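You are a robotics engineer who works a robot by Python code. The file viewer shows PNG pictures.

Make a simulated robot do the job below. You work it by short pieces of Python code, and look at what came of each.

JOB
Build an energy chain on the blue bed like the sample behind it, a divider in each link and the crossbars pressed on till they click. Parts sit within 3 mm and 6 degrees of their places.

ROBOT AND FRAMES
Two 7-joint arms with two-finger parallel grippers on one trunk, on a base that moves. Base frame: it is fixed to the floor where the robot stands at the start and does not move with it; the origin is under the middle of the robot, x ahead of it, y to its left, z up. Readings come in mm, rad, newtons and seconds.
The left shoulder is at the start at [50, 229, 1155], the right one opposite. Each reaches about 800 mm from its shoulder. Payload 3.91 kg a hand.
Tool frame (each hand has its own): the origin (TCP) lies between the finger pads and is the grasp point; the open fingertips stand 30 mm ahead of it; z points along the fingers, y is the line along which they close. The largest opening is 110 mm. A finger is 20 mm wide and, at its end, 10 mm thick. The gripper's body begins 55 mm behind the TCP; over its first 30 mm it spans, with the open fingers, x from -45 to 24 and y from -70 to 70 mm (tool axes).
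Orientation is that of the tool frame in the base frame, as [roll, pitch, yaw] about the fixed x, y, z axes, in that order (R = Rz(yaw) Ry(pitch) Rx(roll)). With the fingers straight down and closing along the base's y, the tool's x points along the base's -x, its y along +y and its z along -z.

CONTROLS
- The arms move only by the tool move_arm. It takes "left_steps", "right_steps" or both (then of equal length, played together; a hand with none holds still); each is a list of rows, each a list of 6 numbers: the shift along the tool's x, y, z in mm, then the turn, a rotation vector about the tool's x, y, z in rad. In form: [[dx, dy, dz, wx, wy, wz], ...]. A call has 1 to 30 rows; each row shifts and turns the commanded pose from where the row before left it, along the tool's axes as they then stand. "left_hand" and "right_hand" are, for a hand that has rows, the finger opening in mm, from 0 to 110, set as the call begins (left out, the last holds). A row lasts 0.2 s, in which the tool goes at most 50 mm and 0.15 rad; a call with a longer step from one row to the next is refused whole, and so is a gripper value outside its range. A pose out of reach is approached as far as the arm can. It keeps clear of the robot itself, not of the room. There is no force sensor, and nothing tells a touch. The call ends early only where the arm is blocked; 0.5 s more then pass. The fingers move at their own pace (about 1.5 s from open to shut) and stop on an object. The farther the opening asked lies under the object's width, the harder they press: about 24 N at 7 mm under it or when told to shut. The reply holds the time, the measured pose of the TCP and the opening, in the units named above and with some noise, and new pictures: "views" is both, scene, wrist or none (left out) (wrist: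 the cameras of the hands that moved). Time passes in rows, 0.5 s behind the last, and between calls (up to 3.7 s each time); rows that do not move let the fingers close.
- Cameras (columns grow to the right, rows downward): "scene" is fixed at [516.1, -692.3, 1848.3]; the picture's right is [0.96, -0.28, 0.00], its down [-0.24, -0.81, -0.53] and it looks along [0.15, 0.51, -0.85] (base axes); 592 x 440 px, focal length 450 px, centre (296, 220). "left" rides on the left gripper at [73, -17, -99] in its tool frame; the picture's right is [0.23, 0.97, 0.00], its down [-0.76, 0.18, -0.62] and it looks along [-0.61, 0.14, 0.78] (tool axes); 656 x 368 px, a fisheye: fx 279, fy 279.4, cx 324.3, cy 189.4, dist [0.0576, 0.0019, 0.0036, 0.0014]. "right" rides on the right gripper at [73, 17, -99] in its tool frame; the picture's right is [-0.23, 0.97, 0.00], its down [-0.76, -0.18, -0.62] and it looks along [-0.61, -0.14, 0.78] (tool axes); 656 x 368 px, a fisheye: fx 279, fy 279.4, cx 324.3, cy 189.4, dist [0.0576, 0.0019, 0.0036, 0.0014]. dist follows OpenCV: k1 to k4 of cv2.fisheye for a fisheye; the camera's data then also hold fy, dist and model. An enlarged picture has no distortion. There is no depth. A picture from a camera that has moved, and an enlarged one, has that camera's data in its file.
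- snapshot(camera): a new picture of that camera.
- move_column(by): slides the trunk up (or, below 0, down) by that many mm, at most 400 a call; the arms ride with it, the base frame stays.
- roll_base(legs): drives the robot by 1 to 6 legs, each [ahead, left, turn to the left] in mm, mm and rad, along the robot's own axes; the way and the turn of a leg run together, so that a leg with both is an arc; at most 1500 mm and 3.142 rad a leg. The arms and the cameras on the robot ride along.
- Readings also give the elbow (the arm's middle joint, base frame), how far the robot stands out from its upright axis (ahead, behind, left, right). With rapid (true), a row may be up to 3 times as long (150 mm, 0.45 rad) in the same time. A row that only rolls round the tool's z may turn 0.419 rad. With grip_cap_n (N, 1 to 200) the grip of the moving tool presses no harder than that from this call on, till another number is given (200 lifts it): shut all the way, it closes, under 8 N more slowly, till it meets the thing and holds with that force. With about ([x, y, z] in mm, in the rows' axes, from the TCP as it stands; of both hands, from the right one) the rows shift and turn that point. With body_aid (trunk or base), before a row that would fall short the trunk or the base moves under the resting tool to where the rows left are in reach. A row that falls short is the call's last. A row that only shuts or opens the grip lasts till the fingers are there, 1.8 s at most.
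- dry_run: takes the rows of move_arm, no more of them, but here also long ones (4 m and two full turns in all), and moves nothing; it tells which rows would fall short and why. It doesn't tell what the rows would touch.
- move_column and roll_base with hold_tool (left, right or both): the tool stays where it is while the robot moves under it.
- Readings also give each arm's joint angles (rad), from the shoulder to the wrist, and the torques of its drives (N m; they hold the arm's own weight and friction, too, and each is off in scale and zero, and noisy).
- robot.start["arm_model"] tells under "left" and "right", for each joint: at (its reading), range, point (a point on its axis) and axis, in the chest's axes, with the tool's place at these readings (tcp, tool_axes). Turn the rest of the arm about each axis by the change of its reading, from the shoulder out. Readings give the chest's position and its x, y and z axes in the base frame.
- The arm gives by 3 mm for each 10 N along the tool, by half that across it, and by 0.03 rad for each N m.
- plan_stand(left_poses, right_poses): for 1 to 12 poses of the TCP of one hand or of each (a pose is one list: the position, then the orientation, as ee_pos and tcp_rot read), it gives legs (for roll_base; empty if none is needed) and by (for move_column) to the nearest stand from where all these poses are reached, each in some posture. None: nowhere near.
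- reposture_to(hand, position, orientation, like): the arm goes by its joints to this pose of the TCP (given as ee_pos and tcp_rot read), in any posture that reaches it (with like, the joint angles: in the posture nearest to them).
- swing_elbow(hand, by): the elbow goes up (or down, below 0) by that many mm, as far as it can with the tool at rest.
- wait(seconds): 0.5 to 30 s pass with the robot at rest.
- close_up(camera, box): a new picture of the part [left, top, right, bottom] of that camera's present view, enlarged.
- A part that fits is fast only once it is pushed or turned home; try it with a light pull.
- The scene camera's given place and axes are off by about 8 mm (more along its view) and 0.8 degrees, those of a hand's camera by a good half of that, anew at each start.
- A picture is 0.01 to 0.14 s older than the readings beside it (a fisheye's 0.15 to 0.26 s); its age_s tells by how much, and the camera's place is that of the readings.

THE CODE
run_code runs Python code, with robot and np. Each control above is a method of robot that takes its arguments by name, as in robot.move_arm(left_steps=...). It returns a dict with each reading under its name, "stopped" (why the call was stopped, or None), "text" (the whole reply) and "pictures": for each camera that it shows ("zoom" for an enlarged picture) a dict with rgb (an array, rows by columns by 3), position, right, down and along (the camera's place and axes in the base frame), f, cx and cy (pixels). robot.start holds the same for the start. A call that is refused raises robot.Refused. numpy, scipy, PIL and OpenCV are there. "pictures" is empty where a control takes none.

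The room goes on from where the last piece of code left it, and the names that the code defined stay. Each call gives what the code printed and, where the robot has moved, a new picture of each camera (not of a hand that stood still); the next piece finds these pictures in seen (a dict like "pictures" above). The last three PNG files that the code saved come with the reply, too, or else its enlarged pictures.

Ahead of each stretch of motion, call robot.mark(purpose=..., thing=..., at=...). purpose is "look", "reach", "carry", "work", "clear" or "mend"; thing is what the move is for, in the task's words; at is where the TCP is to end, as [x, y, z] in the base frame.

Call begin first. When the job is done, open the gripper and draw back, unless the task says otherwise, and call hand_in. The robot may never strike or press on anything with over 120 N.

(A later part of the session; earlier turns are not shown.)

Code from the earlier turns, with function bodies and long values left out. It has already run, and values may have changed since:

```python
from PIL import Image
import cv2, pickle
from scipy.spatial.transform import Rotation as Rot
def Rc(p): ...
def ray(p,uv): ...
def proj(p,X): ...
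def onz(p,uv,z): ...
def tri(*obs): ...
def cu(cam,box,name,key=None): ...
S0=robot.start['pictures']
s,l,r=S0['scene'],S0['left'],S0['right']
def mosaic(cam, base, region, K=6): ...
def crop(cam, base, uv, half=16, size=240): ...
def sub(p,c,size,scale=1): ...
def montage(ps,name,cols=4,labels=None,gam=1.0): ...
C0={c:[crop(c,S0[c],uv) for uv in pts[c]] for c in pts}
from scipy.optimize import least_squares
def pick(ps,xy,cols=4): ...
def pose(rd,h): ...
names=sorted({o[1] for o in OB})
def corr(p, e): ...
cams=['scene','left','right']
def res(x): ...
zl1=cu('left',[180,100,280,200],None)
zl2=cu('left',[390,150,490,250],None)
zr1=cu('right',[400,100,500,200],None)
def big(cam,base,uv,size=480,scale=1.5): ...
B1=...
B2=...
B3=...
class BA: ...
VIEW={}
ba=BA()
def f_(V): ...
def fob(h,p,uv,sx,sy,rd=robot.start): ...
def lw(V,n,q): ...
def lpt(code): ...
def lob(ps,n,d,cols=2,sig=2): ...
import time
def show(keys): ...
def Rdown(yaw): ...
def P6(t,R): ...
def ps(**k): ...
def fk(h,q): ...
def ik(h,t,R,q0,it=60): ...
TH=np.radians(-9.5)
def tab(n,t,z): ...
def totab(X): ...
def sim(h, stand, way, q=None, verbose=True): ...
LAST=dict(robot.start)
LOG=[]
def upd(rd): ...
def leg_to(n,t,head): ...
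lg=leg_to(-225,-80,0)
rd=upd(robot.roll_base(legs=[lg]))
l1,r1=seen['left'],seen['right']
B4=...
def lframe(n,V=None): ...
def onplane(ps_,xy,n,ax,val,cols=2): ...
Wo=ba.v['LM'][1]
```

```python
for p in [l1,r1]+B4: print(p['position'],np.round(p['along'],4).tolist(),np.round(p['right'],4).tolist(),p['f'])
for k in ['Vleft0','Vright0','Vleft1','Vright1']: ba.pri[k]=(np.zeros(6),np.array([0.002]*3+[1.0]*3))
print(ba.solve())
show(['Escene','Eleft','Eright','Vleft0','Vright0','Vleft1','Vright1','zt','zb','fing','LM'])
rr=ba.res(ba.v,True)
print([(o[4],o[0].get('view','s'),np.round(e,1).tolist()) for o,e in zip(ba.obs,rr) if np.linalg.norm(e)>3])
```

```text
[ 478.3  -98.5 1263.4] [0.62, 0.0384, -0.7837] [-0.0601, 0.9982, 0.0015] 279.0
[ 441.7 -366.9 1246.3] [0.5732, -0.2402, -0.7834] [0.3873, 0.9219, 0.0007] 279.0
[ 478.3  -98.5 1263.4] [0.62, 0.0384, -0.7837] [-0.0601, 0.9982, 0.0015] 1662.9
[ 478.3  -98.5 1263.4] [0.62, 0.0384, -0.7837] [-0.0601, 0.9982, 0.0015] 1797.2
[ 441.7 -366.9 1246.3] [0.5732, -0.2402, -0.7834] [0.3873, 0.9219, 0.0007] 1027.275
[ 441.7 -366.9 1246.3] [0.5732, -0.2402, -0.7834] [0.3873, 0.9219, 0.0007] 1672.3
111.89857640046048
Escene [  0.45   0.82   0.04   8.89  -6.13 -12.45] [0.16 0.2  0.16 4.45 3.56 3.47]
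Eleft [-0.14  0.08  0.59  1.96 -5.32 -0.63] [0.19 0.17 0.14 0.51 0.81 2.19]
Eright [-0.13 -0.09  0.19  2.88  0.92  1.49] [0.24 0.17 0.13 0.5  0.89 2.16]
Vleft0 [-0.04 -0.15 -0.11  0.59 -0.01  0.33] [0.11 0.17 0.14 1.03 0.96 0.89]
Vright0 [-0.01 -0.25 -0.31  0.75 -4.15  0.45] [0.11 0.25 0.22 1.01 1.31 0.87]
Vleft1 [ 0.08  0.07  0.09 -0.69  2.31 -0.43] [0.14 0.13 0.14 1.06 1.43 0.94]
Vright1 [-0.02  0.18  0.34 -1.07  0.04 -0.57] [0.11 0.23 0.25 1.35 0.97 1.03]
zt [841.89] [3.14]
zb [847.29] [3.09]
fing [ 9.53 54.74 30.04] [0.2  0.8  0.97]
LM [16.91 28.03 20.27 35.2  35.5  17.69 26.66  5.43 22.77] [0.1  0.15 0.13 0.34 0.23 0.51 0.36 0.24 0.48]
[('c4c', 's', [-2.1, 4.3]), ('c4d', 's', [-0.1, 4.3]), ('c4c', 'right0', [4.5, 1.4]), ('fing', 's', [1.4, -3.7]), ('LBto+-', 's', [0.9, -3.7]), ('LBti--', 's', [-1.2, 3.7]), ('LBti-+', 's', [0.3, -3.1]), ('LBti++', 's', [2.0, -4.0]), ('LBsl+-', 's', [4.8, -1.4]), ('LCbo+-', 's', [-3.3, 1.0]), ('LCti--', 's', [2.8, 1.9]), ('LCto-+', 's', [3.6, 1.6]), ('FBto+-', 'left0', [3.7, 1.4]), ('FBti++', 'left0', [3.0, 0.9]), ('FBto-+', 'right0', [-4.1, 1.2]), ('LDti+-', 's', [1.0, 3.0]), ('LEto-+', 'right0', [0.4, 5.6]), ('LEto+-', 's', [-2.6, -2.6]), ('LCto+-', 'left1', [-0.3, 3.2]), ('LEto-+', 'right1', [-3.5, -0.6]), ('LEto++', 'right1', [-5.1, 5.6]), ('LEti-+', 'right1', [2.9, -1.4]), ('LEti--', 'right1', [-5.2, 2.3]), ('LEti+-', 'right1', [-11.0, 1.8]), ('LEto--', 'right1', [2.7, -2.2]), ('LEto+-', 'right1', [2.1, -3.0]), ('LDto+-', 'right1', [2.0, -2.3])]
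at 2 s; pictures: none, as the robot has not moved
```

```python
lib=r'''
from scipy.spatial import ConvexHull
from scipy.ndimage import map_coordinates, gaussian_filter
def prism(poly,ax,lo,hi):
    poly=np.array(poly,float); n=len(poly); o=[i for i in range(3) if i!=ax]
    V=np.zeros((2*n,3)); V[:n,o]=poly; V[n:,o]=poly; V[:n,ax]=lo; V[n:,ax]=hi
    return V
def box(u0,u1,v0,v1,w0,w1): return prism([(u0,w0),(u1,w0),(u1,w1),(u0,w1)],1,v0,v1)
def pedges(n,side=None,skip=()):
    E=[(i,(i+1)%n) for i in range(n) if i not in skip]+[(n+i,n+(i+1)%n) for i in range(n) if i not in skip]
    return E+[(i,n+i) for i in (range(n) if side is None else side)]
LP=dict(a=16.8,Wo=27.8,Wi=20.1,H=35,p=35,tp=3.6,to=3.6,L=51.5,sw=5.4,hs=23,Wp=26.6,rp=4.8,sv=3.3,so=9.0,sh=10,w0=0.3,w1=0.7)
LK=list(LP)
def linkmodel(x,kind='link'):
    g=dict(zip(LK,x)); a,Wo,Wi,H,p,tp,to,L,sw,hs,Wp,rp,sv,so,sh,w0,w1=[g[k] for k in LK]
    out=[]; H1=H-w1
    for s in(1,-1):
        out.append((box(-a,a,s*Wi,s*Wo,0,H),pedges(4)))
        if kind!='EB':
            r=11.; arc=[(L-r+r*np.sin(t),w0+r-r*np.cos(t)) for t in np.linspace(0,np.pi/2,4)]+[(L-r+r*np.cos(t),H1-r+r*np.sin(t)) for t in np.linspace(0,np.pi/2,4)]
            out.append((prism([(a,w0)]+arc+[(a,H1)],1,s*Wi,s*(Wi+tp)),pedges(10,[],skip=(9,1,2,3,5,6,7))))
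            out.append((prism([(p+rp*np.cos(t),H/2+rp*np.sin(t)) for t in np.arange(12)*np.pi/6],1,s*(Wi+tp),s*Wp),[(12+i,12+(i+1)%12) for i in range(12)]))
        if kind!='FB':
            v0,v1=s*(Wo-to),s*Wo
            out.append((prism([(-a,w0),(-p+sw+2.5,w0),(-p+sw,w0+3.5),(-p+sw,H1),(-a,H1)],1,v0,v1),[(0,1),(5,6),(3,4),(8,9)]))
            out.append((box(-p-sw,-p+sw,v0,v1,hs,H1),[(0,1),(4,5),(2,3),(6,7)]))
            out.append((prism([(-p-sw,w0+3),(-p-sw-3,w0),(-L+3,w0),(-L,w0+4),(-L,H1-5),(-L+4,H1),(-p-sw,H1)],1,v0,v1),[(3,4),(10,11),(5,6),(12,13)]))
            out.append((box(-p-sw-.01,-p-sw,v0,v1,4,hs),[(1,2),(5,6)])); out.append((box(-p+sw,-p+sw+.01,v0,v1,4,hs),[(0,3),(4,7)]))
        if kind=='link': out.append((box(-a,a,s*sv,s*so,3,sh),[(2,3),(6,7)]))
    out.append((box(-a,a,-Wi,Wi,0,3),[(0,4),(1,5),(2,6),(3,7)] if kind!='link' else [(0,4),(1,5)]))
    return out
def hand_pieces(op,t,R):
    out=[]
    for s in(1,-1):
        out.append(box(-11.5,11.5,s*(op/2-1),s*(op/2+11.5),8,31)); out.append(box(-13,13,s*(op/2-1),s*(op/2+18),-56,9))
    out.append(box(-46,27,-75,75,-130,-53))
    return [V@R.T+t for V in out]
def planes(V):
    try: return np.unique(np.round(ConvexHull(V).equations,5),axis=0)
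    except Exception: return None
def occluded(X,c,pieces,m=0.12):
    occ=np.zeros(len(X),bool); D=c-X
    for V in pieces:
        Pl=planes(V)
        if Pl is None: continue
        num=-(X@Pl[:,:3].T+Pl[:,3]+m); den=D@Pl[:,:3].T; den=np.where(np.abs(den)<1e-9,1e-9,den)
        s=num/den
        lo=np.maximum(np.where(den<0,s,-1e9).max(1),0); hi=np.minimum(np.where(den>0,s,1e9).min(1),1)
        occ|=lo<hi
    return occ
def prep(p):
    if '_g' not in p:
        g=(p['rgb'].astype(np.float32)/255+0.01)**0.5
        p['_g']=np.stack([gaussian_filter(g[...,k],1.2) for k in range(3)],-1)
    return p['_g']
def samples(pc,model,t,R,occ=(),step=7):
    I=[];J=[];F=[];off=0
    for V,Ed in model:
        uv=proj(pc,V@R.T+t)
        for i,j in Ed:
            Lp=np.linalg.norm(uv[i]-uv[j]); Lm=np.linalg.norm(V[i]-V[j])
            n=int(min(Lp/step,40))
            if Lp>3 and n==0: n=1
            e=min(0.8/max(Lm,1e-6),0.4)
            for f in (np.arange(n)+.5)/max(n,1): I.append(off+i);J.append(off+j);F.append(e+f*(1-2*e))
        off+=len(V)
    I,J,F=np.array(I,int),np.array(J,int),np.array(F)[:,None]
    W=np.vstack([V for V,_ in model])@R.T+t
    X=W[I]*(1-F)+W[J]*F; uv=proj(pc,X); d=proj(pc,X+(W[J]-W[I])*1e-3)-uv; d/=np.linalg.norm(d,axis=1)[:,None]+1e-12
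    Hh,Ww=pc['rgb'].shape[:2]
    ok=(uv[:,0]>6)&(uv[:,0]<Ww-6)&(uv[:,1]>6)&(uv[:,1]<Hh-6)&(((X-pc['position'])@pc['along'])>5)
    ok&=~occluded(X,np.array(pc['position']),[V@R.T+t for V,_ in model]+list(occ))
    return I[ok],J[ok],F[ok],uv[ok],np.c_[-d[ok,1],d[ok,0]]
def match(p,uv,nrm,rng,thr=0.004):
    g=prep(p); s=np.arange(-rng-1,rng+1.01,0.5); tan=np.c_[nrm[:,1],-nrm[:,0]]
    pr=0
    for k in(-2,0,2):
        Q=uv[:,None,:]+s[None,:,None]*nrm[:,None,:]+k*tan[:,None,:]-0.5
        pr=pr+np.stack([map_coordinates(g[...,c],[Q[...,1],Q[...,0]],order=1,mode='nearest') for c in range(3)],-1)/3
    G=np.linalg.norm(pr[:,2:]-pr[:,:-2],axis=2)/np.sqrt(3); ss=s[1:-1]
    pk=(G[:,1:-1]>=G[:,2:])&(G[:,1:-1]>G[:,:-2])
    sc=np.where(pk,np.sqrt(G[:,1:-1])*np.exp(-0.5*(ss[1:-1]/(0.8*rng))**2),0)
    k=sc.argmax(1)+1; r=np.arange(len(uv)); a,b,c=G[r,k-1],G[r,k],G[r,k+1]
    off=ss[k]+0.5*np.clip(0.5*(a-c)/(a-2*b+c-1e-9),-1,1)
    ok=(sc.max(1)>0)&(b>thr)
    return ok,uv+off[:,None]*nrm,np.clip(b/0.02,0.3,1)
class Edge:
    # one object in one picture; obj(V)->(model,t,R)
    def __init__(S,p,obj,occ=None,w=1.0,tag=''): S.p=p;S.obj=obj;S.occ=occ;S.w=w;S.tag=tag;S.m=None
    def rematch(S,pc,V,rng_mm,step=7):
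        model,t,R=S.obj(V); occ=S.occ(V) if S.occ else []
        I,J,F,uv,n=samples(pc,model,t,R,occ,step); S.all=uv
        S.k=pc['f']/max(((t-pc['position'])@pc['along']),30)
        if len(uv)==0: S.m=None; return
        ok,q,w=match(S.p,uv,n,max(2.5,rng_mm*S.k))
        S.m=(I[ok],J[ok],F[ok],q[ok],n[ok],w[ok]) if ok.any() else None
    def res(S,pc,V):
        if S.m is None: return np.zeros(0)
        I,J,F,q,n,w=S.m; model,t,R=S.obj(V); W=np.vstack([v for v,_ in model])@R.T+t
        return ((proj(pc,W[I]*(1-F)+W[J]*F)-q)*n).sum(1)*w*S.w/max(1.0,0.2*S.k)
def overlay(edges,camf,V,gam=0.6):
    ps=[]
    for p in {id(e.p):e.p for e in edges}.values():
        im=(255*(p['rgb']/255.)**gam).astype(np.uint8).copy(); pc=camf(p)
        for e in edges:
            if e.p is not p: continue
            model,t,R=e.obj(V); _,_,_,uv,_=samples(pc,model,t,R,e.occ(V) if e.occ else [],5)
            for u,v in uv: im[int(v),int(u)]=(255,0,0); im[int(v),int(u)-1]=(255,0,0); im[int(v)-1,int(u)]=(255,0,0)
        ps.append(dict(p,rgb=im))
    return ps
'''
exec(lib)
from functools import lru_cache
@lru_cache(64)
def _lm(x,kind): return linkmodel(x,kind)
def lm(V,kind='link'): return _lm(tuple(V['LP']),kind)
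def linkobj(n):
    kind=n if n in('EB','FB') else 'link'
    return lambda V:(lm(V,kind),)+lframe(n,V)
ba.add('LP',[LP[k] for k in LK],0.7)
OPEN={'left0':110,'right0':110,'left1':110,'right1':110}
def handocc(p):
    if p['cam']=='scene': return None
    t,R=VIEW[p['view']]; pcs=hand_pieces(OPEN[p['view']],t,R); return lambda V:pcs
ED=[Edge(p,linkobj(n),handocc(p),0.5,n) for p,n in zip(B1+B2+B3+B4,['LA','LA','LB','LC','FB','FB','FB','LD','LE','EB','LE','LF','LA','LC','LE','LD'])]
montage(overlay(ED[12:],ba.cam,ba.v),'z1.png',cols=2)
montage(overlay(ED[:4],ba.cam,ba.v),'z2.png',cols=2)
```

```text
at 2 s; pictures: z1.png, z2.png
```

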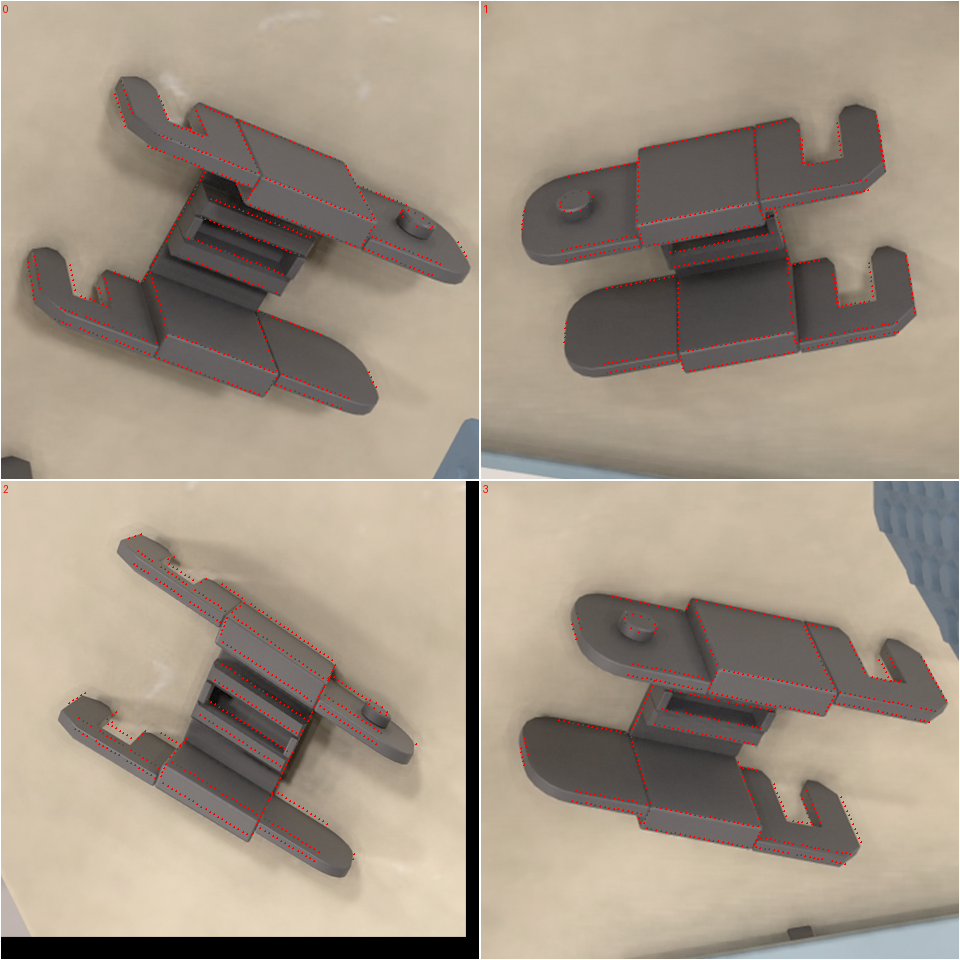

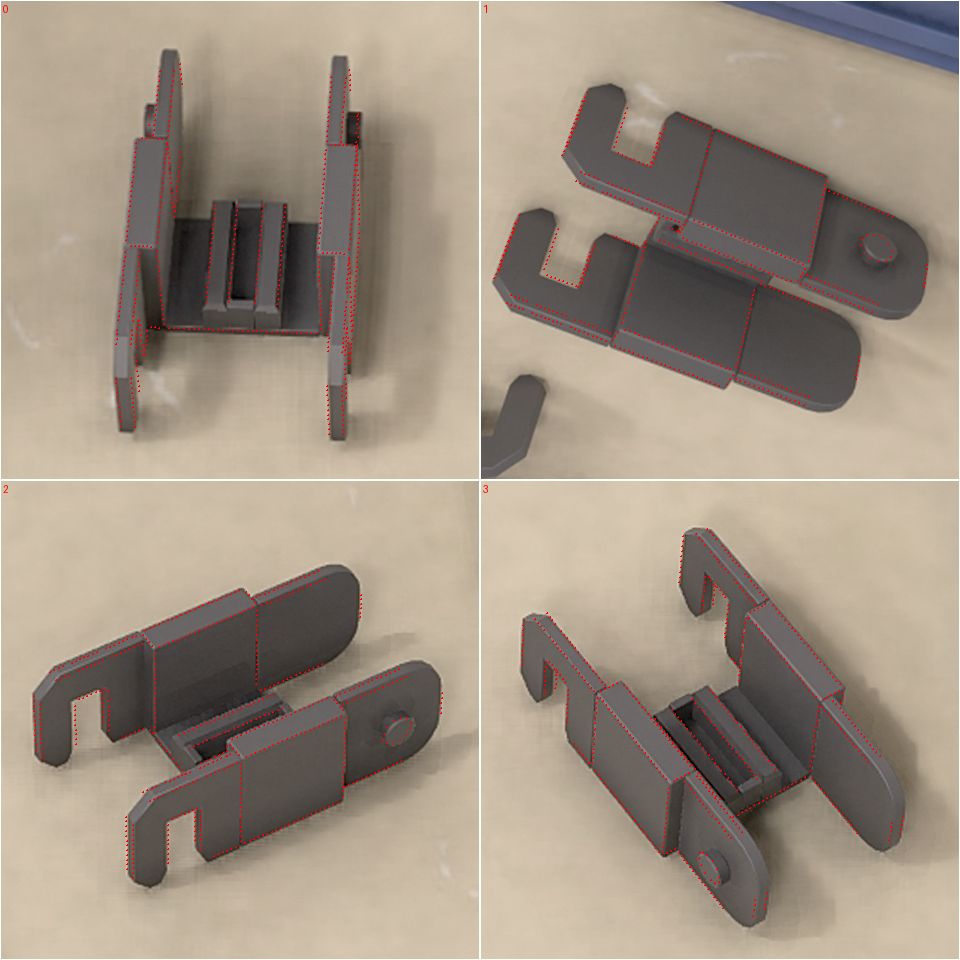

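```python
ba.obs=[o for o in ba.obs if not(o[4][:2] in('LA','LB','LC','LD','LE','LF','EB','FB'))]
ba.obs=[o for o in ba.obs if o[4][:2] not in('c4','c5')]; ba.extra=ba.extra[:2]
for k in list(ba.v):
    if k[:2] in('c4','c5') or k=='LM': ba.v.pop(k)
ba.edges=ED
def _eres(V):
    cache={};out=[]
    for e in ba.edges:
        if id(e.p) not in cache: cache[id(e.p)]=ba.cam(e.p,V)
        out.append(e.res(cache[id(e.p)],V))
    return np.concatenate(out)
ba.extra.append(_eres)
def refit(rngs=(1.5,0.8),free=None):
    for rg in rngs:
        for e in ba.edges: e.rematch(ba.cam(e.p),ba.v,rg)
        c=ba.solve(free)
    print('cost',c,'n',len(_eres(ba.v)),'rms',np.sqrt(np.mean(_eres(ba.v)**2)))
t0=time.time(); refit((1.8,1.2,0.8)); print(time.time()-t0)
show(['Escene','Eleft','Eright','Vleft0','Vright0','Vleft1','Vright1','zt','zb','fing','LA','LB','LC','LD','LE','LF','EB','FB'])
print(dict(zip(LK,ba.v['LP'].round(2))))
ov=overlay(ED[12:],ba.cam,ba.v)
Image.fromarray(cv2.resize(ov[1]['rgb'],None,fx=2,fy=2,interpolation=cv2.INTER_NEAREST)).save('z1.png')
Image.fromarray(cv2.resize(ov[2]['rgb'],None,fx=2,fy=2,interpolation=cv2.INTER_NEAREST)).save('z2.png')
```

```text
cost 470.59593137563485 n 5865 rms 0.41361968167605245
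21.238503456115723
Escene [  0.67   0.98  -0.09   5.79  -2.07 -12.86] [0.05 0.1  0.15 2.89 1.7  3.15]
Eleft [-0.11  0.27  0.59  1.42 -5.14 -1.42] [0.1  0.15 0.13 0.46 0.69 2.1 ]
Eright [-0.38  0.06  0.29  2.46  0.39  0.8 ] [0.12 0.13 0.12 0.39 0.71 2.07]
Vleft0 [-0.06 -0.04 -0.13  1.39 -0.26  0.91] [0.11 0.09 0.16 1.33 0.95 0.8 ]
Vright0 [ 0.    0.04 -0.26  1.02 -4.88 -0.17] [0.09 0.1  0.19 1.16 1.09 0.76]
Vleft1 [ 0.11  0.    0.25 -1.01  1.04  0.33] [0.13 0.09 0.17 1.16 0.99 0.75]
Vright1 [-0.02 -0.08  0.2  -3.54  0.66 -3.  ] [0.1  0.12 0.19 1.5  1.16 0.85]
zt [841.57] [2.81]
zb [847.46] [2.79]
fing [ 9.58 55.   30.  ] [0.19 0.76 0.96]
LA [677.47  23.09  71.13] [2.13 1.24 0.18]
LB [806.82 216.88  14.41] [2.61 1.99 0.19]
LC [796.92 -67.24 -73.3 ] [2.47 1.37 0.18]
LD [ 751.18 -349.84 -126.21] [2.5  1.43 0.18]
LE [ 483.52 -453.47   35.17] [1.97 1.52 0.18]
LF [ 756.1  -515.34   49.58] [2.74 1.85 0.19]
EB [ 931.53 -532.74   -4.11] [3.3  2.14 0.21]
FB [585.73 213.49 -99.69] [2.09 1.62 0.18]
{'a': np.float64(17.22), 'Wo': np.float64(28.39), 'Wi': np.float64(19.95), 'H': np.float64(35.41), 'p': np.float64(35.54), 'tp': np.float64(3.86), 'to': np.float64(3.91), 'L': np.float64(51.68), 'sw': np.float64(5.66), 'hs': np.float64(23.48), 'Wp': np.float64(27.81), 'rp': np.float64(5.29), 'sv': np.float64(3.87), 'so': np.float64(8.89), 'sh': np.float64(10.64), 'w0': np.float64(-0.35), 'w1': np.float64(-0.14)}
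at 2 s; pictures: z1.png, z2.png
```

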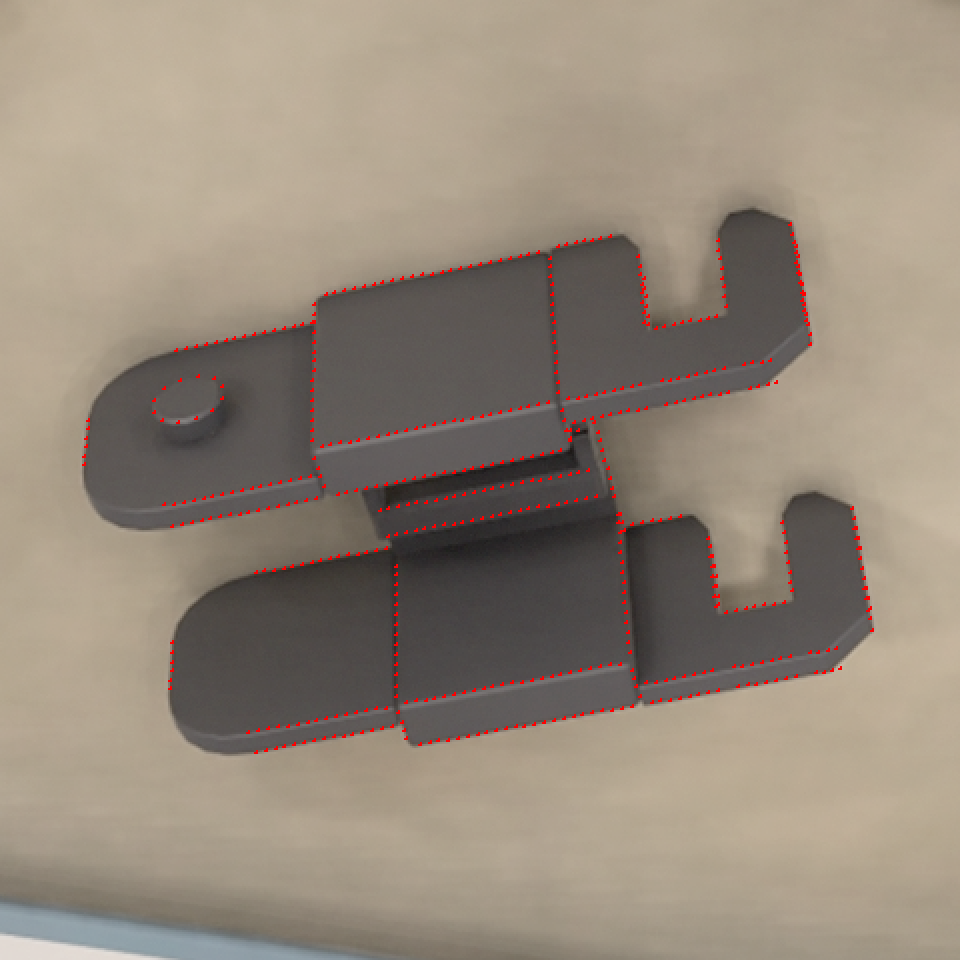

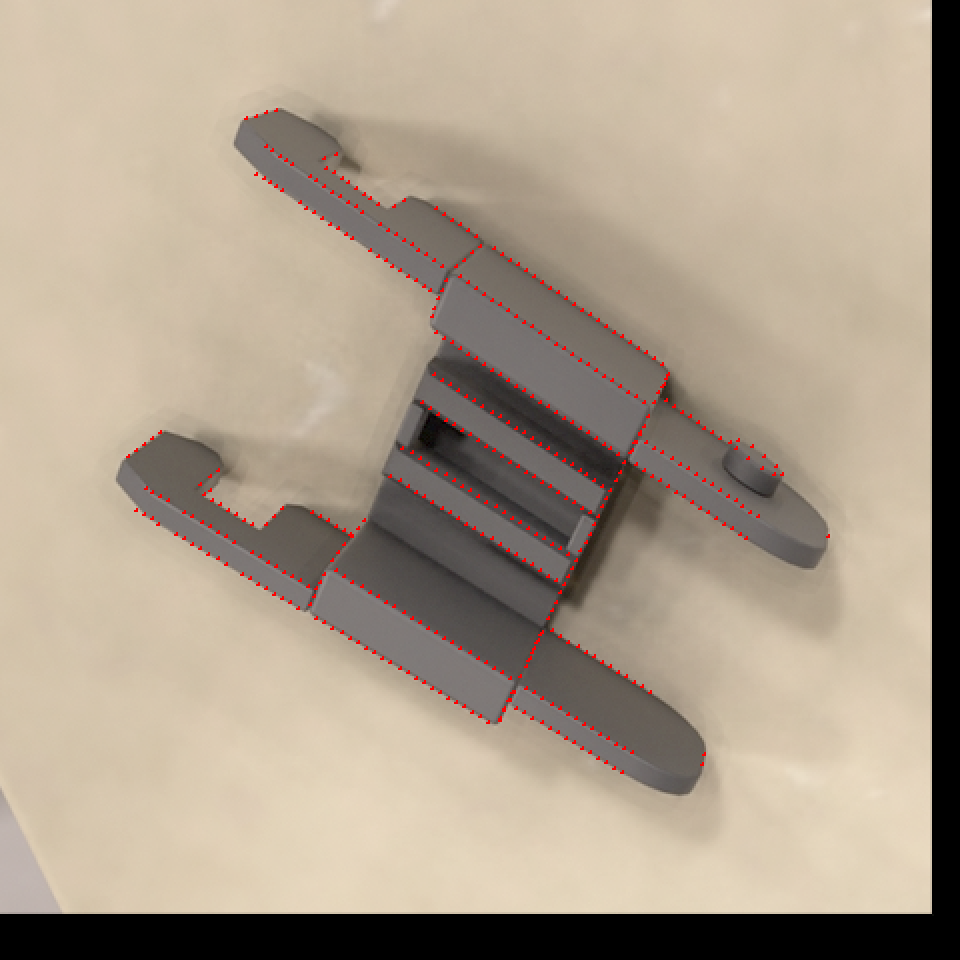

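```python
import copy
def cam2(S,p,V=None):
    V=V or S.v
    q=corr(p,V['E'+p['cam']])
    if 'F'+p['cam'] in V:
        k=1+V['F'+p['cam']][0]; q['f']=p['f']*k; q['fy']=p.get('fy',p['f'])*k
    vw=p.get('view')
    if vw:
        for key,t in(('V'+vw,VIEW[vw][0]),(ODO.get(vw),np.array([600.,-100,850]))):
            if key in V:
                e=V[key]; D=Rot.from_rotvec(e[:3]).as_matrix()
                q['position']=t+e[3:]+D@(q['position']-t)
                for k in('right','down','along'): q[k]=D@q[k]
    return q
BA.cam=cam2
ODO={'left1':'Vodo1','right1':'Vodo1'}
keep=copy.deepcopy(ba.v)
ba.add('Vodo1',np.zeros(6),[1e-4,1e-4,0.01,8,8,0.05])
refit((0.8,)); show(['Escene','Eleft','Eright','Vleft0','Vright0','Vleft1','Vright1','Vodo1','zt','zb','fing'])
vA=copy.deepcopy(ba.v)
ba.pri.pop('Vodo1'); ba.v=copy.deepcopy(keep)
for c in cams: ba.add('F'+c,0,0.02)
refit((0.8,)); show(['Escene','Eleft','Eright','Vleft0','Vright0','Vleft1','Vright1','zt','zb','fing']); print([ba.v['F'+c]*100 for c in cams])
vB=copy.deepcopy(ba.v)
```

```text
cost 447.68735012294565 n 5861 rms 0.4104385677358096
Escene [ 0.7   0.86 -0.26  0.16 -6.   -0.49] [0.05 0.08 0.11 2.59 1.86 3.64]
Eleft [-0.1   0.3   0.54  1.33 -5.08 -1.51] [0.1  0.13 0.11 0.4  0.69 2.06]
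Eright [-0.34  0.09  0.29  2.37  0.53  0.59] [0.12 0.12 0.11 0.36 0.71 2.03]
Vleft0 [-0.05 -0.01  0.01 -0.26  0.44  0.93] [0.1  0.09 0.1  0.86 1.02 0.79]
Vright0 [-0.01  0.04 -0.06  0.3  -0.75 -0.05] [0.09 0.11 0.11 0.85 1.12 0.74]
Vleft1 [ 0.05 -0.02  0.03  1.12 -1.08  0.24] [0.11 0.09 0.1  1.49 1.47 0.74]
Vright1 [ 0.01 -0.09  0.06 -1.45  1.39 -3.01] [0.09 0.12 0.11 1.56 1.6  0.84]
Vodo1 [ 0.   -0.    0.34 -6.24  6.4  -0.  ] [0.01 0.01 0.13 1.84 1.87 0.05]
zt [847.16] [2.9]
zb [853.05] [2.88]
fing [ 9.57 55.05 29.97] [0.19 0.75 0.96]
cost 458.67461970980787 n 5861 rms 0.41021275884786756
Escene [ 0.66  0.98 -0.09  6.19 -2.3  -9.55] [0.06 0.11 0.15 2.88 1.78 3.86]
Eleft [-0.11  0.29  0.59  1.37 -5.18 -1.35] [0.1  0.15 0.13 0.45 0.69 2.14]
Eright [-0.36  0.1   0.3   2.32  0.44  0.29] [0.12 0.13 0.12 0.4  0.71 2.1 ]
Vleft0 [-0.05 -0.03 -0.13  1.52 -0.31  0.69] [0.11 0.09 0.16 1.36 0.97 0.81]
Vright0 [-0.03  0.03 -0.26  0.79 -4.65  0.09] [0.1  0.1  0.19 1.09 1.12 0.83]
Vleft1 [ 0.09  0.    0.24 -0.84  1.13  0.17] [0.12 0.09 0.17 1.09 1.01 0.76]
Vright1 [ 0.02 -0.08  0.2  -3.54  0.66 -2.92] [0.1  0.12 0.19 1.43 1.16 0.9 ]
zt [840.87] [2.93]
zb [846.83] [2.89]
fing [ 9.57 54.96 30.02] [0.19 0.76 0.96]
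[array([-0.27]), array([0.05]), array([0.38])]
at 2 s; pictures: none, as the robot has not moved
```

```python
ba.v=copy.deepcopy(vA)
for c in cams: ba.pri.pop('F'+c,None)
ba.v.pop('Vodo1')
ba.add('Vodo0',-vA['Vodo1'],[1e-4,1e-4,0.01,8,8,0.05],mean=np.zeros(6))
ODO={'left0':'Vodo0','right0':'Vodo0','scene0':'Vodo0'}; VIEW['scene0']=(np.zeros(3),np.eye(3))
for p in C0['scene']+B1+B2+B3:
    if p['cam']=='scene': p['view']='scene0'
D=Rot.from_rotvec(ba.v['Vodo0'][:3]).as_matrix(); c0=np.array([600.,-100,850])
mv=lambda X:c0+ba.v['Vodo0'][3:]+D@(X-c0)
for n in names:
    if n in ba.v: ba.v[n]=mv(ba.v[n])
LINKS=['LA','LB','LC','LD','LE','LF','EB','FB']
for n in LINKS: ba.v[n]=np.r_[mv(np.r_[ba.v[n][:2],850])[:2],ba.v[n][2]+ba.v['Vodo0'][2]]
for k in ['Vleft0','Vright0','Vleft1','Vright1']: ba.pri[k]=(np.zeros(6),np.array([0.002]*3+[1.3]*3))
refit((0.8,)); show(['Escene','Eleft','Eright','Vodo0','zt','zb']+LINKS+['bedA','bedB','bedC','bedD'])
lib2=r'''
CMD={h:pose(LAST,h) for h in('left','right')}
def yawof(R): return np.degrees(np.arctan2(R[1,0],R[0,0]))
def path(h,pts,R1,turn=None,vmax=40,wmax=0.14,rad=35,rot_span=(0,1),nmin=3,start=None):
    # pts: via points then the end; corners rounded; turn: the yaw change (deg) to go through
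    t0,R0=start or CMD[h]; W=[t0]+[np.array(p,float) for p in pts]; Q=[W[0]]
    for i in range(1,len(W)-1):
        a,b,c=W[i-1:i+2]; r1=min(rad,np.linalg.norm(b-a)*(0.5 if i>1 else 0.6)); r2=min(rad*1.5,np.linalg.norm(c-b)*0.5)
        p0=b+(a-b)/np.linalg.norm(a-b)*r1; p2=b+(c-b)/np.linalg.norm(c-b)*r2
        Q+=[(1-s)**2*p0+2*s*(1-s)*b+s*s*p2 for s in np.linspace(0,1,9)]
    Q=np.array(Q+[W[-1]]); S=np.r_[0,np.cumsum(np.linalg.norm(np.diff(Q,axis=0),axis=1)+1e-9)]
    dy=(yawof(R1)-yawof(R0)+180)%360-180
    if turn is not None: dy+=360*round((turn-dy)/360)
    Rz=lambda d:Rot.from_euler('z',d,degrees=True).as_matrix()
    rest=Rot.from_matrix((Rz(dy)@R0).T@R1).as_rotvec()
    for n in range(nmin,91):
        v=np.minimum(1,np.minimum(np.arange(n)+1,n-np.arange(n))/min(3,max(1,n/3))); f=np.cumsum(v)/v.sum()
        g=np.clip((f-rot_span[0])/(rot_span[1]-rot_span[0]),0,1)
        T=[np.array([np.interp(x*S[-1],S,Q[:,k]) for k in range(3)]) for x in f]
        Rs=[Rz(dy*x)@R0@Rot.from_rotvec(rest*x).as_matrix() for x in g]
        rows=[];tp,Rp=t0,R0
        for t,R in zip(T,Rs):
            rows.append(np.r_[Rp.T@(t-tp),Rot.from_matrix(Rp.T@R).as_rotvec()]); tp,Rp=t,R
        rows=np.array(rows)
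        if np.linalg.norm(rows[:,:3],axis=1).max()<=vmax and np.linalg.norm(rows[:,3:],axis=1).max()<=wmax: break
    return rows
def dry(h,rows):
    rows=np.array(rows)
    if len(rows)>30:
        out=[]
        for i in range(0,len(rows),2):
            t=np.zeros(3);R=np.eye(3)
            for r_ in rows[i:i+2]: t=t+R@r_[:3]; R=R@Rot.from_rotvec(r_[3:]).as_matrix()
            out.append(np.r_[t,Rot.from_matrix(R).as_rotvec()])
        rows=np.array(out)
    return robot.dry_run(**{h+'_steps':rows.tolist()})['text']
def play(h,rows,op=None,views='wrist',**kw):
    rows=np.array(rows,float)
    for i in range(0,len(rows),30):
        ch=rows[i:i+30]; a={h+'_steps':ch.tolist()}
        if op is not None: a[h+'_hand']=float(op)
        if views and i+30>=len(rows): a['views']=views
        rd=upd(robot.move_arm(**a,**kw))
        t,R=CMD[h]
        for r_ in ch: t=t+R@r_[:3]; R=R@Rot.from_rotvec(r_[3:]).as_matrix()
        CMD[h]=(t,R)
        if rd.get('stopped'): print(rd['text']); break
    tm,Rm=pose(rd,h)
    print(h,'t',rd['time'],'cmd',t,'meas-cmd',tm-t,'rot(deg)',np.degrees(Rot.from_matrix(Rm@R.T).as_rotvec()),'open',rd[h+'_opening'],'q',rd[h+'_joint angles'],'elbow',rd[h+'_elbow'])
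    return rd
'''
exec(lib2)
zt=ba.v['zt'][0]
tg=np.r_[ba.v['LB'][:2],zt+42+65]; Rg=Rdown(np.degrees(ba.v['LB'][2])+180)
rows=path('left',[tg],Rg); print(len(rows),dry('left',rows))
```

```text
cost 340.421351161174 n 5475 rms 0.3672464531498346
Escene [ 0.7   0.85 -0.26  0.35 -6.21 -0.22] [0.05 0.08 0.12 2.71 1.99 3.95]
Eleft [-0.12  0.27  0.55  1.42 -5.13 -1.54] [0.1  0.13 0.11 0.41 0.69 2.07]
Eright [-0.39  0.09  0.3   2.38  0.43  0.51] [0.12 0.12 0.11 0.37 0.71 2.04]
Vodo0 [-0.    0.   -0.38  6.13 -6.37  0.  ] [0.01 0.01 0.12 2.09 2.14 0.05]
zt [847.59] [3.01]
zb [853.51] [2.99]
LA [677.19  18.43  70.96] [2.4  1.96 0.15]
LB [805.35 209.21  14.22] [2.92 2.59 0.17]
LC [794.72 -71.02 -73.48] [2.68 1.86 0.15]
LD [ 748.8  -349.5  -126.39] [2.5  1.89 0.15]
LE [ 484.63 -450.93   35.02] [2.06 2.04 0.15]
LF [ 753.12 -512.72   49.42] [2.58 2.3  0.17]
EB [ 925.95 -530.4    -4.3 ] [3.15 2.5  0.18]
FB [587.31 206.38 -99.9 ] [2.39 2.52 0.16]
bedA [554.11 276.73 853.38] [2.5  2.84 3.02]
bedB [641.37 261.67 853.33] [2.74 2.8  3.03]
bedC [ 447.66 -333.44  853.22] [2.05 1.83 3.03]
bedD [ 535.39 -349.17  852.99] [2.17 1.86 3.06]
14 every row is in reach
at 2 s; pictures: scene
```

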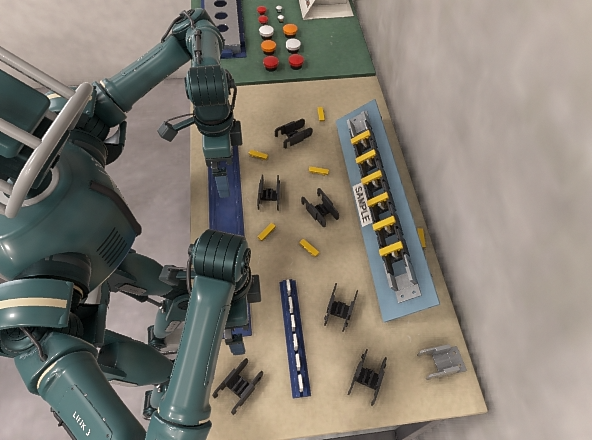

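```python
robot.mark(purpose='reach',thing='first link',at=[float(tg[0]),float(tg[1]),float(zt+42)])
rd=play('left',rows,78)
print(rd['text'])
```

```text
left t 4.7 cmd [805.35 209.21 954.59] meas-cmd [-0.85  0.69 -1.89] rot(deg) [-0.09 -0.26 -0.04] open 78.0 q [1.566, 0.96, -1.602, 1.192, 1.581, -1.532, 0.651] elbow [521.5, 309.7, 1152.6]
time: 4.7
left_ee_pos: [804.5, 209.9, 952.7]
left_tcp_rot: [-3.139, 0.004, -2.894]
left_opening: 78.0
left_joint angles: [1.566, 0.96, -1.602, 1.192, 1.581, -1.532, 0.651]
left_joint torques: [12.6, 0.19, 5.9, 0.6, -0.1, 0.09, 0.08]
left_elbow: [521.5, 309.7, 1152.6]
right_ee_pos: [508.7, -394.7, 1146.2]
right_tcp_rot: [3.141, -0.001, 2.974]
right_opening: 110.0
right_joint angles: [1.768, 0.939, -1.157, 2.046, -1.176, 2.011, -1.922]
right_joint torques: [7.93, -1.41, 5.07, -1.25, -0.12, -0.11, 0.05]
right_elbow: [358.9, -619.1, 1200.6]
left joints allow a turn about the tool's z of: [3.665, -2.269]
trunk travel left (down, up): [-375.0, 128.0]
robot x, y, heading: [199.3, -115.6, -0.165]
stands out: [589.0, 295.0, 531.0, 537.0]
chest position: [199.6, -115.5, 1154.7]
chest axes: [[0.9857, -0.1684, 0.0], [0.1684, 0.9857, 0.0], [0.0, 0.0, 1.0]]
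at 5 s; pictures: scene, left
```

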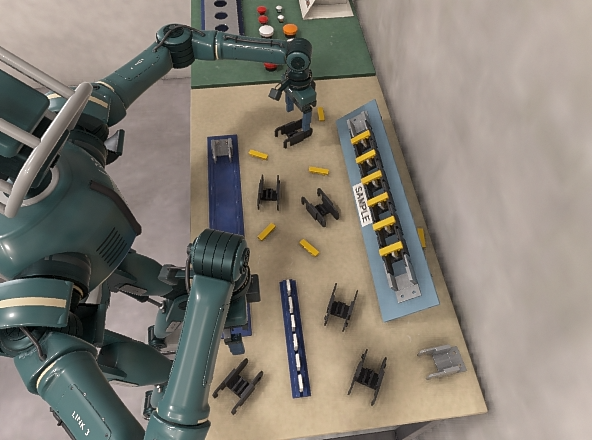

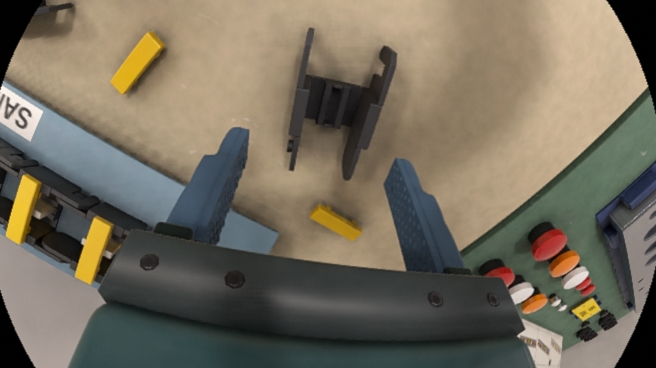

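```python
print(rd['pictures']['left']['position'],seen['left']['position'])
MOUNT={}
for h,sg in(('left',1),('right',-1)):
    A=np.array([[0.2277*sg,-0.7607,-0.6079],[0.9737,0.1779*sg,0.1421*sg],[0,-0.6243,0.7812]]); U,_,Vt=np.linalg.svd(A)
    MOUNT[h]=(np.array([73.3,-17.2*sg,-98.7]),U@Vt)
def cam2tcp(h,p):
    m,A=MOUNT[h]; U,_,Vt=np.linalg.svd(Rc(p)); R=U@Vt@A.T; return np.array(p['position'])-R@m,R
def avgpose(ps_):
    return np.mean([p[0] for p in ps_],0),Rot.from_matrix(np.array([p[1] for p in ps_])).mean().as_matrix()
def setview(p,vw):
    t,R=VIEW[vw]; m,A=MOUNT[p['cam']]; p['view']=vw; p['position']=t+R@m; p['right'],p['down'],p['along']=(R@A).T; return p
NV=[10]; CUR={}
def newview(h,odo=None):
    p=robot.snapshot(camera=h)['pictures'][h]; p['cam']=h
    a,b=pose(LAST,h),cam2tcp(h,p); NV[0]+=1; vw=h+str(NV[0])
    VIEW[vw]=avgpose([a,b]); OPEN[vw]=LAST[h+'_opening']; ba.add('V'+vw,np.zeros(6),[0.0015]*3+[0.9]*3)
    if odo: ODO[vw]=odo
    print(vw,'reading-cmd',a[0]-CMD[h][0],'cam-cmd',b[0]-CMD[h][0])
    CUR[h]=setview(p,vw); return vw
def look(h,X,rad,name=None):
    base=CUR[h] if h!='scene' else dict(s,cam='scene',view='scene0'); pc=ba.cam(base)
    X=np.array(X,float); d=X-pc['position']; c=proj(pc,X)[0]; half=max(12,base['f']*np.arctan(rad/np.linalg.norm(d)))
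    Wb,Hb=(592,440) if h=='scene' else (656,368)
    bx=[max(0,c[0]-half),max(0,c[1]-half),min(Wb,c[0]+half),min(Hb,c[1]+half)]
    p=cu(h,bx,name)
    if h=='scene': p['view']='scene0'; return p
    return setview(p,base['view'])
# re-seat the old pictures on the fixed mount
for h in('left','right'):
    VIEW[h+'0']=avgpose([pose(robot.start,h),cam2tcp(h,S0[h])])
VIEW['left1']=avgpose([VIEW['left1'],cam2tcp('left',l1)]); VIEW['right1']=avgpose([VIEW['right1'],cam2tcp('right',r1)])
for p in C0['left']+C0['right']+B1+B2+B3+B4:
    if p['cam']!='scene': setview(p,p['view'])
ba.obs=[o for o in ba.obs if o[4]!='fing']
def toolpic(p):
    q=dict(p); q.pop('view',None); m,A=MOUNT[p['cam']]; q['position']=m; q['right'],q['down'],q['along']=A.T; return q
def fob(p,uv,sx,sy,op):
    ba.ob(toolpic(p),uv,lambda V:np.array([sx*V['fing'][0],sy*(V['fing'][1]-55+op/2),V['fing'][2]]),3,'fing')
fob(zl1,(286,190),1,-1,110);fob(zl1,(287,383),-1,-1,110);fob(zl2,(184,117),1,1,110);fob(zl2,(105,262),-1,1,110)
fob(zr1,(133,143),1,1,110);fob(zr1,(135,320),-1,1,110);fob(B3[0],(286,184),1,-1,110);fob(B3[0],(371,338),-1,-1,110)
vw=newview('left')
pL=look('left',np.r_[ba.v['LB'][:2],zt+17],62)
t_,R_=VIEW[vw]
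f1=look('left',t_+R_@[0,-39,25],22);f2=look('left',t_+R_@[0,39,25],22)
e=Edge(pL,linkobj('LB'),handocc(pL),0.5,'LB')
montage(overlay([e],ba.cam,ba.v),'z1.png',cols=1)
montage([f1,f2],'z2.png',cols=2)
```

```text
[ 737.1  174.1 1051.5] [ 737.1  174.1 1051.5]
left11 reading-cmd [-0.85  0.69 -1.89] cam-cmd [-1.13 -0.63 -1.66]
at 5 s; pictures: z1.png, z2.png
```

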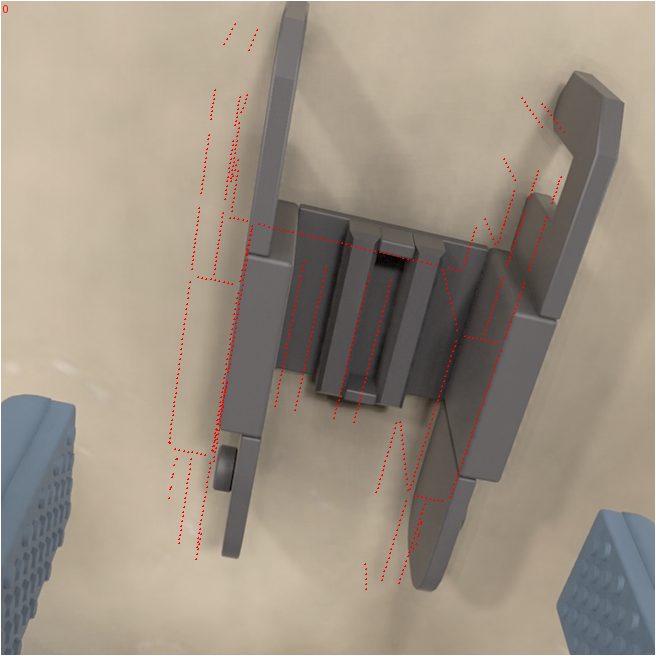

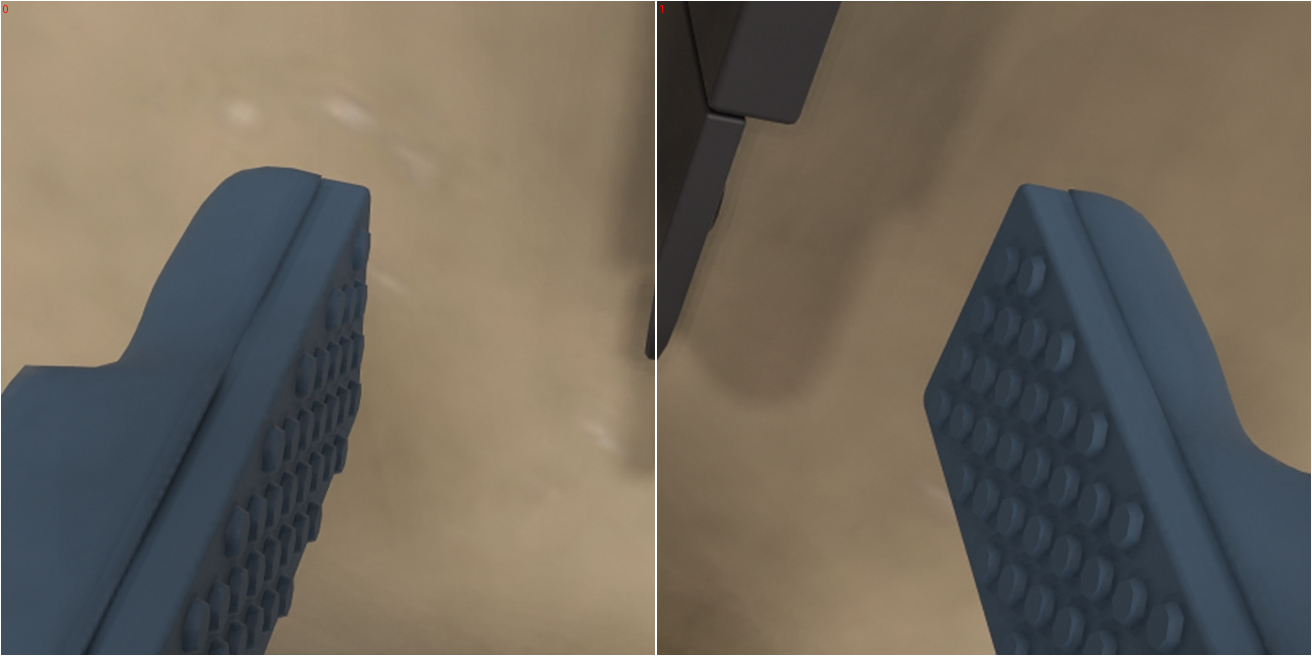

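```python
lib3=r'''
def fitpose(p,pc,model,t,R,occ=(),search=14,sig=(0.02,0.02,0.06,10,10,5),rngs=(2.5,1.5,1.0,0.7,0.5),step=7):
    # free pose of one object in one picture (or lists of pictures); sig: prior on rot xyz, shift xyz (object axes)
    if not isinstance(p,list): p,pc,occ=[p],[pc],[occ]
    Vm=np.vstack([v for v,_ in model]); x=np.zeros(6); sig=np.array(sig,float)
    cur=lambda x:(t+R@x[3:],R@Rot.from_rotvec(x[:3]).as_matrix())
    ks=[c['f']/max((t-c['position'])@c['along'],30) for c in pc]
    for it,rg in enumerate(rngs):
        tt,RR=cur(x); Ms=[]
        for pp,c,oc,k in zip(p,pc,occ,ks):
            I,J,F,uv,n=samples(c,model,tt,RR,oc,step)
            if len(uv)==0: Ms.append(None); continue
            if it==0 and search:
                g=prep(pp); gb=np.stack([gaussian_filter(g[...,i],max(1,0.35*k)) for i in range(3)],-1); gy,gx=np.gradient(gb,axis=(0,1))
                st=max(1,int(0.5*k)); best=(-1,0,0); rr=np.arange(-int(search*k),int(search*k)+1,st); Hh,Ww=g.shape[:2]; u0=uv.astype(int)
                for dv in rr:
                    vv=np.clip(u0[:,1]+dv,0,Hh-1)[None,:]; uu=np.clip(u0[None,:,0]+rr[:,None],0,Ww-1)
                    sc=np.sqrt(np.linalg.norm(gx[vv,uu]*n[None,:,0,None]+gy[vv,uu]*n[None,:,1,None],axis=2)).sum(1)
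                    if sc.max()>best[0]: best=(sc.max(),rr[sc.argmax()],dv)
                uv=uv+np.array(best[1:])
            ok,q,w=match(pp,uv,n,max(2.5,rg*k)); Ms.append((I[ok],J[ok],F[ok],q[ok],n[ok],w[ok]))
        def res(x,pri=True):
            tt,RR=cur(x); W=Vm@RR.T+tt; out=[]
            for M,c,k in zip(Ms,pc,ks):
                if M is None: continue
                I,J,F,q,n,w=M; out.append(((proj(c,W[I]*(1-F)+W[J]*F)-q)*n).sum(1)*w/max(1,0.2*k)*0.7)
            return np.concatenate(out+([x/sig] if pri else []))
        sol=least_squares(res,x,loss='cauchy' if it else 'soft_l1',x_scale=sig); x=sol.x
    r_=res(x,False); sd=np.sqrt(np.diag(np.linalg.inv(sol.jac.T@sol.jac)))
    return cur(x)+(dict(M=Ms,k=ks,n=len(r_),med=np.median(np.abs(r_)),x=x,sd=sd),)
def lock(e,**kw):
    pc=ba.cam(e.p); model,t,R=e.obj(ba.v)
    tt,RR,inf=fitpose(e.p,pc,model,t,R,e.occ(ba.v) if e.occ else [],**kw)
    e.m=inf['M'][0]; e.k=inf['k'][0]; e.local=(tt,RR)
    print(e.tag,'n',inf['n'],'med',round(inf['med'],2),'rot',np.degrees(inf['x'][:3]),'shift',tt-t)
    return tt,RR
def draw(p,pc,items,gam=0.6,occ=()):
    im=(255*(p['rgb']/255.)**gam).astype(np.uint8).copy()
    for i,(model,t,R) in enumerate(items):
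        oc=list(occ)+[V@R2.T+t2 for j,(m2,t2,R2) in enumerate(items) if j!=i for V,_ in m2]
        for u,v in samples(pc,model,t,R,oc,6)[3]: im[int(v)-1:int(v)+1,int(u)-1:int(u)+1]=[(255,0,0),(0,255,0),(0,255,255),(255,0,255)][i%4]
    return dict(p,rgb=im)
'''
exec(lib3)
fob(f1,(371,188),1,-1,78); fob(f2,(1021-656,182),1,1,78); fob(f2,(922-656,400),-1,1,78)
lock(e); ba.edges.append(e)
print(ba.solve()); show(['Escene','Eleft','Eright','Vodo0','Vleft0','Vright0','Vleft1','Vright1','V'+vw,'zt','zb','fing']+LINKS)
print(dict(zip(LK,ba.v['LP'].round(2).tolist())))
montage(overlay([e],ba.cam,ba.v),'z1.png',cols=1)
```

```text
LB n 538 med 0.38 rot [-0.18 -0.02  0.52] shift [-7.73  6.7  -0.46]
376.00350287950846
Escene [ 0.71  0.8  -0.35  0.6  -6.46 -1.02] [0.05 0.08 0.12 2.34 1.83 3.17]
Eleft [-0.1   0.41  0.5   0.51 -5.18 -2.63] [0.09 0.12 0.1  0.34 0.67 1.68]
Eright [-0.38  0.19  0.15  1.77 -0.57 -0.44] [0.12 0.13 0.11 0.39 0.7  1.51]
Vodo0 [-0.   -0.    0.08  3.74 -4.04  0.  ] [0.01 0.01 0.16 1.91 1.8  0.05]
Vleft0 [-0.11 -0.04  0.03 -0.76  0.67  0.61] [0.1  0.09 0.11 1.23 1.31 0.77]
Vright0 [-0.01  0.03 -0.09  0.74 -1.2  -0.07] [0.09 0.1  0.13 1.19 1.42 0.76]
Vleft1 [ 0.02  0.03  0.48 -1.56  0.53 -0.03] [0.09 0.09 0.13 1.43 1.18 0.74]
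Vright1 [-0.01 -0.08  0.41 -1.01  2.26 -1.71] [0.1  0.12 0.18 1.47 1.68 0.81]
Vleft11 [ 0.04  0.01 -0.04  1.95 -1.25  0.21] [0.08 0.08 0.09 1.95 1.44 0.74]
zt [848.1] [2.09]
zb [854.08] [2.09]
fing [ 9.69 55.69 29.98] [0.14 0.5  0.96]
LA [672.75  21.85  71.52] [1.82 1.2  0.16]
LB [799.09 214.    14.83] [2.25 1.51 0.15]
LC [791.19 -66.49 -72.93] [1.95 1.27 0.17]
LD [ 747.97 -345.55 -125.83] [1.86 1.61 0.17]
LE [ 484.72 -449.6    35.58] [1.68 1.83 0.17]
LF [ 753.89 -508.78   49.98] [2.   2.   0.18]
EB [ 926.94 -524.77   -3.74] [2.36 2.18 0.19]
FB [580.99 208.99 -99.34] [1.96 1.46 0.17]
{'a': 16.97, 'Wo': 28.0, 'Wi': 19.68, 'H': 34.95, 'p': 35.11, 'tp': 3.79, 'to': 3.87, 'L': 51.0, 'sw': 5.58, 'hs': 23.16, 'Wp': 27.43, 'rp': 5.23, 'sv': 4.31, 'so': 8.64, 'sh': 11.21, 'w0': -0.36, 'w1': -0.13}
at 5 s; pictures: z1.png
```

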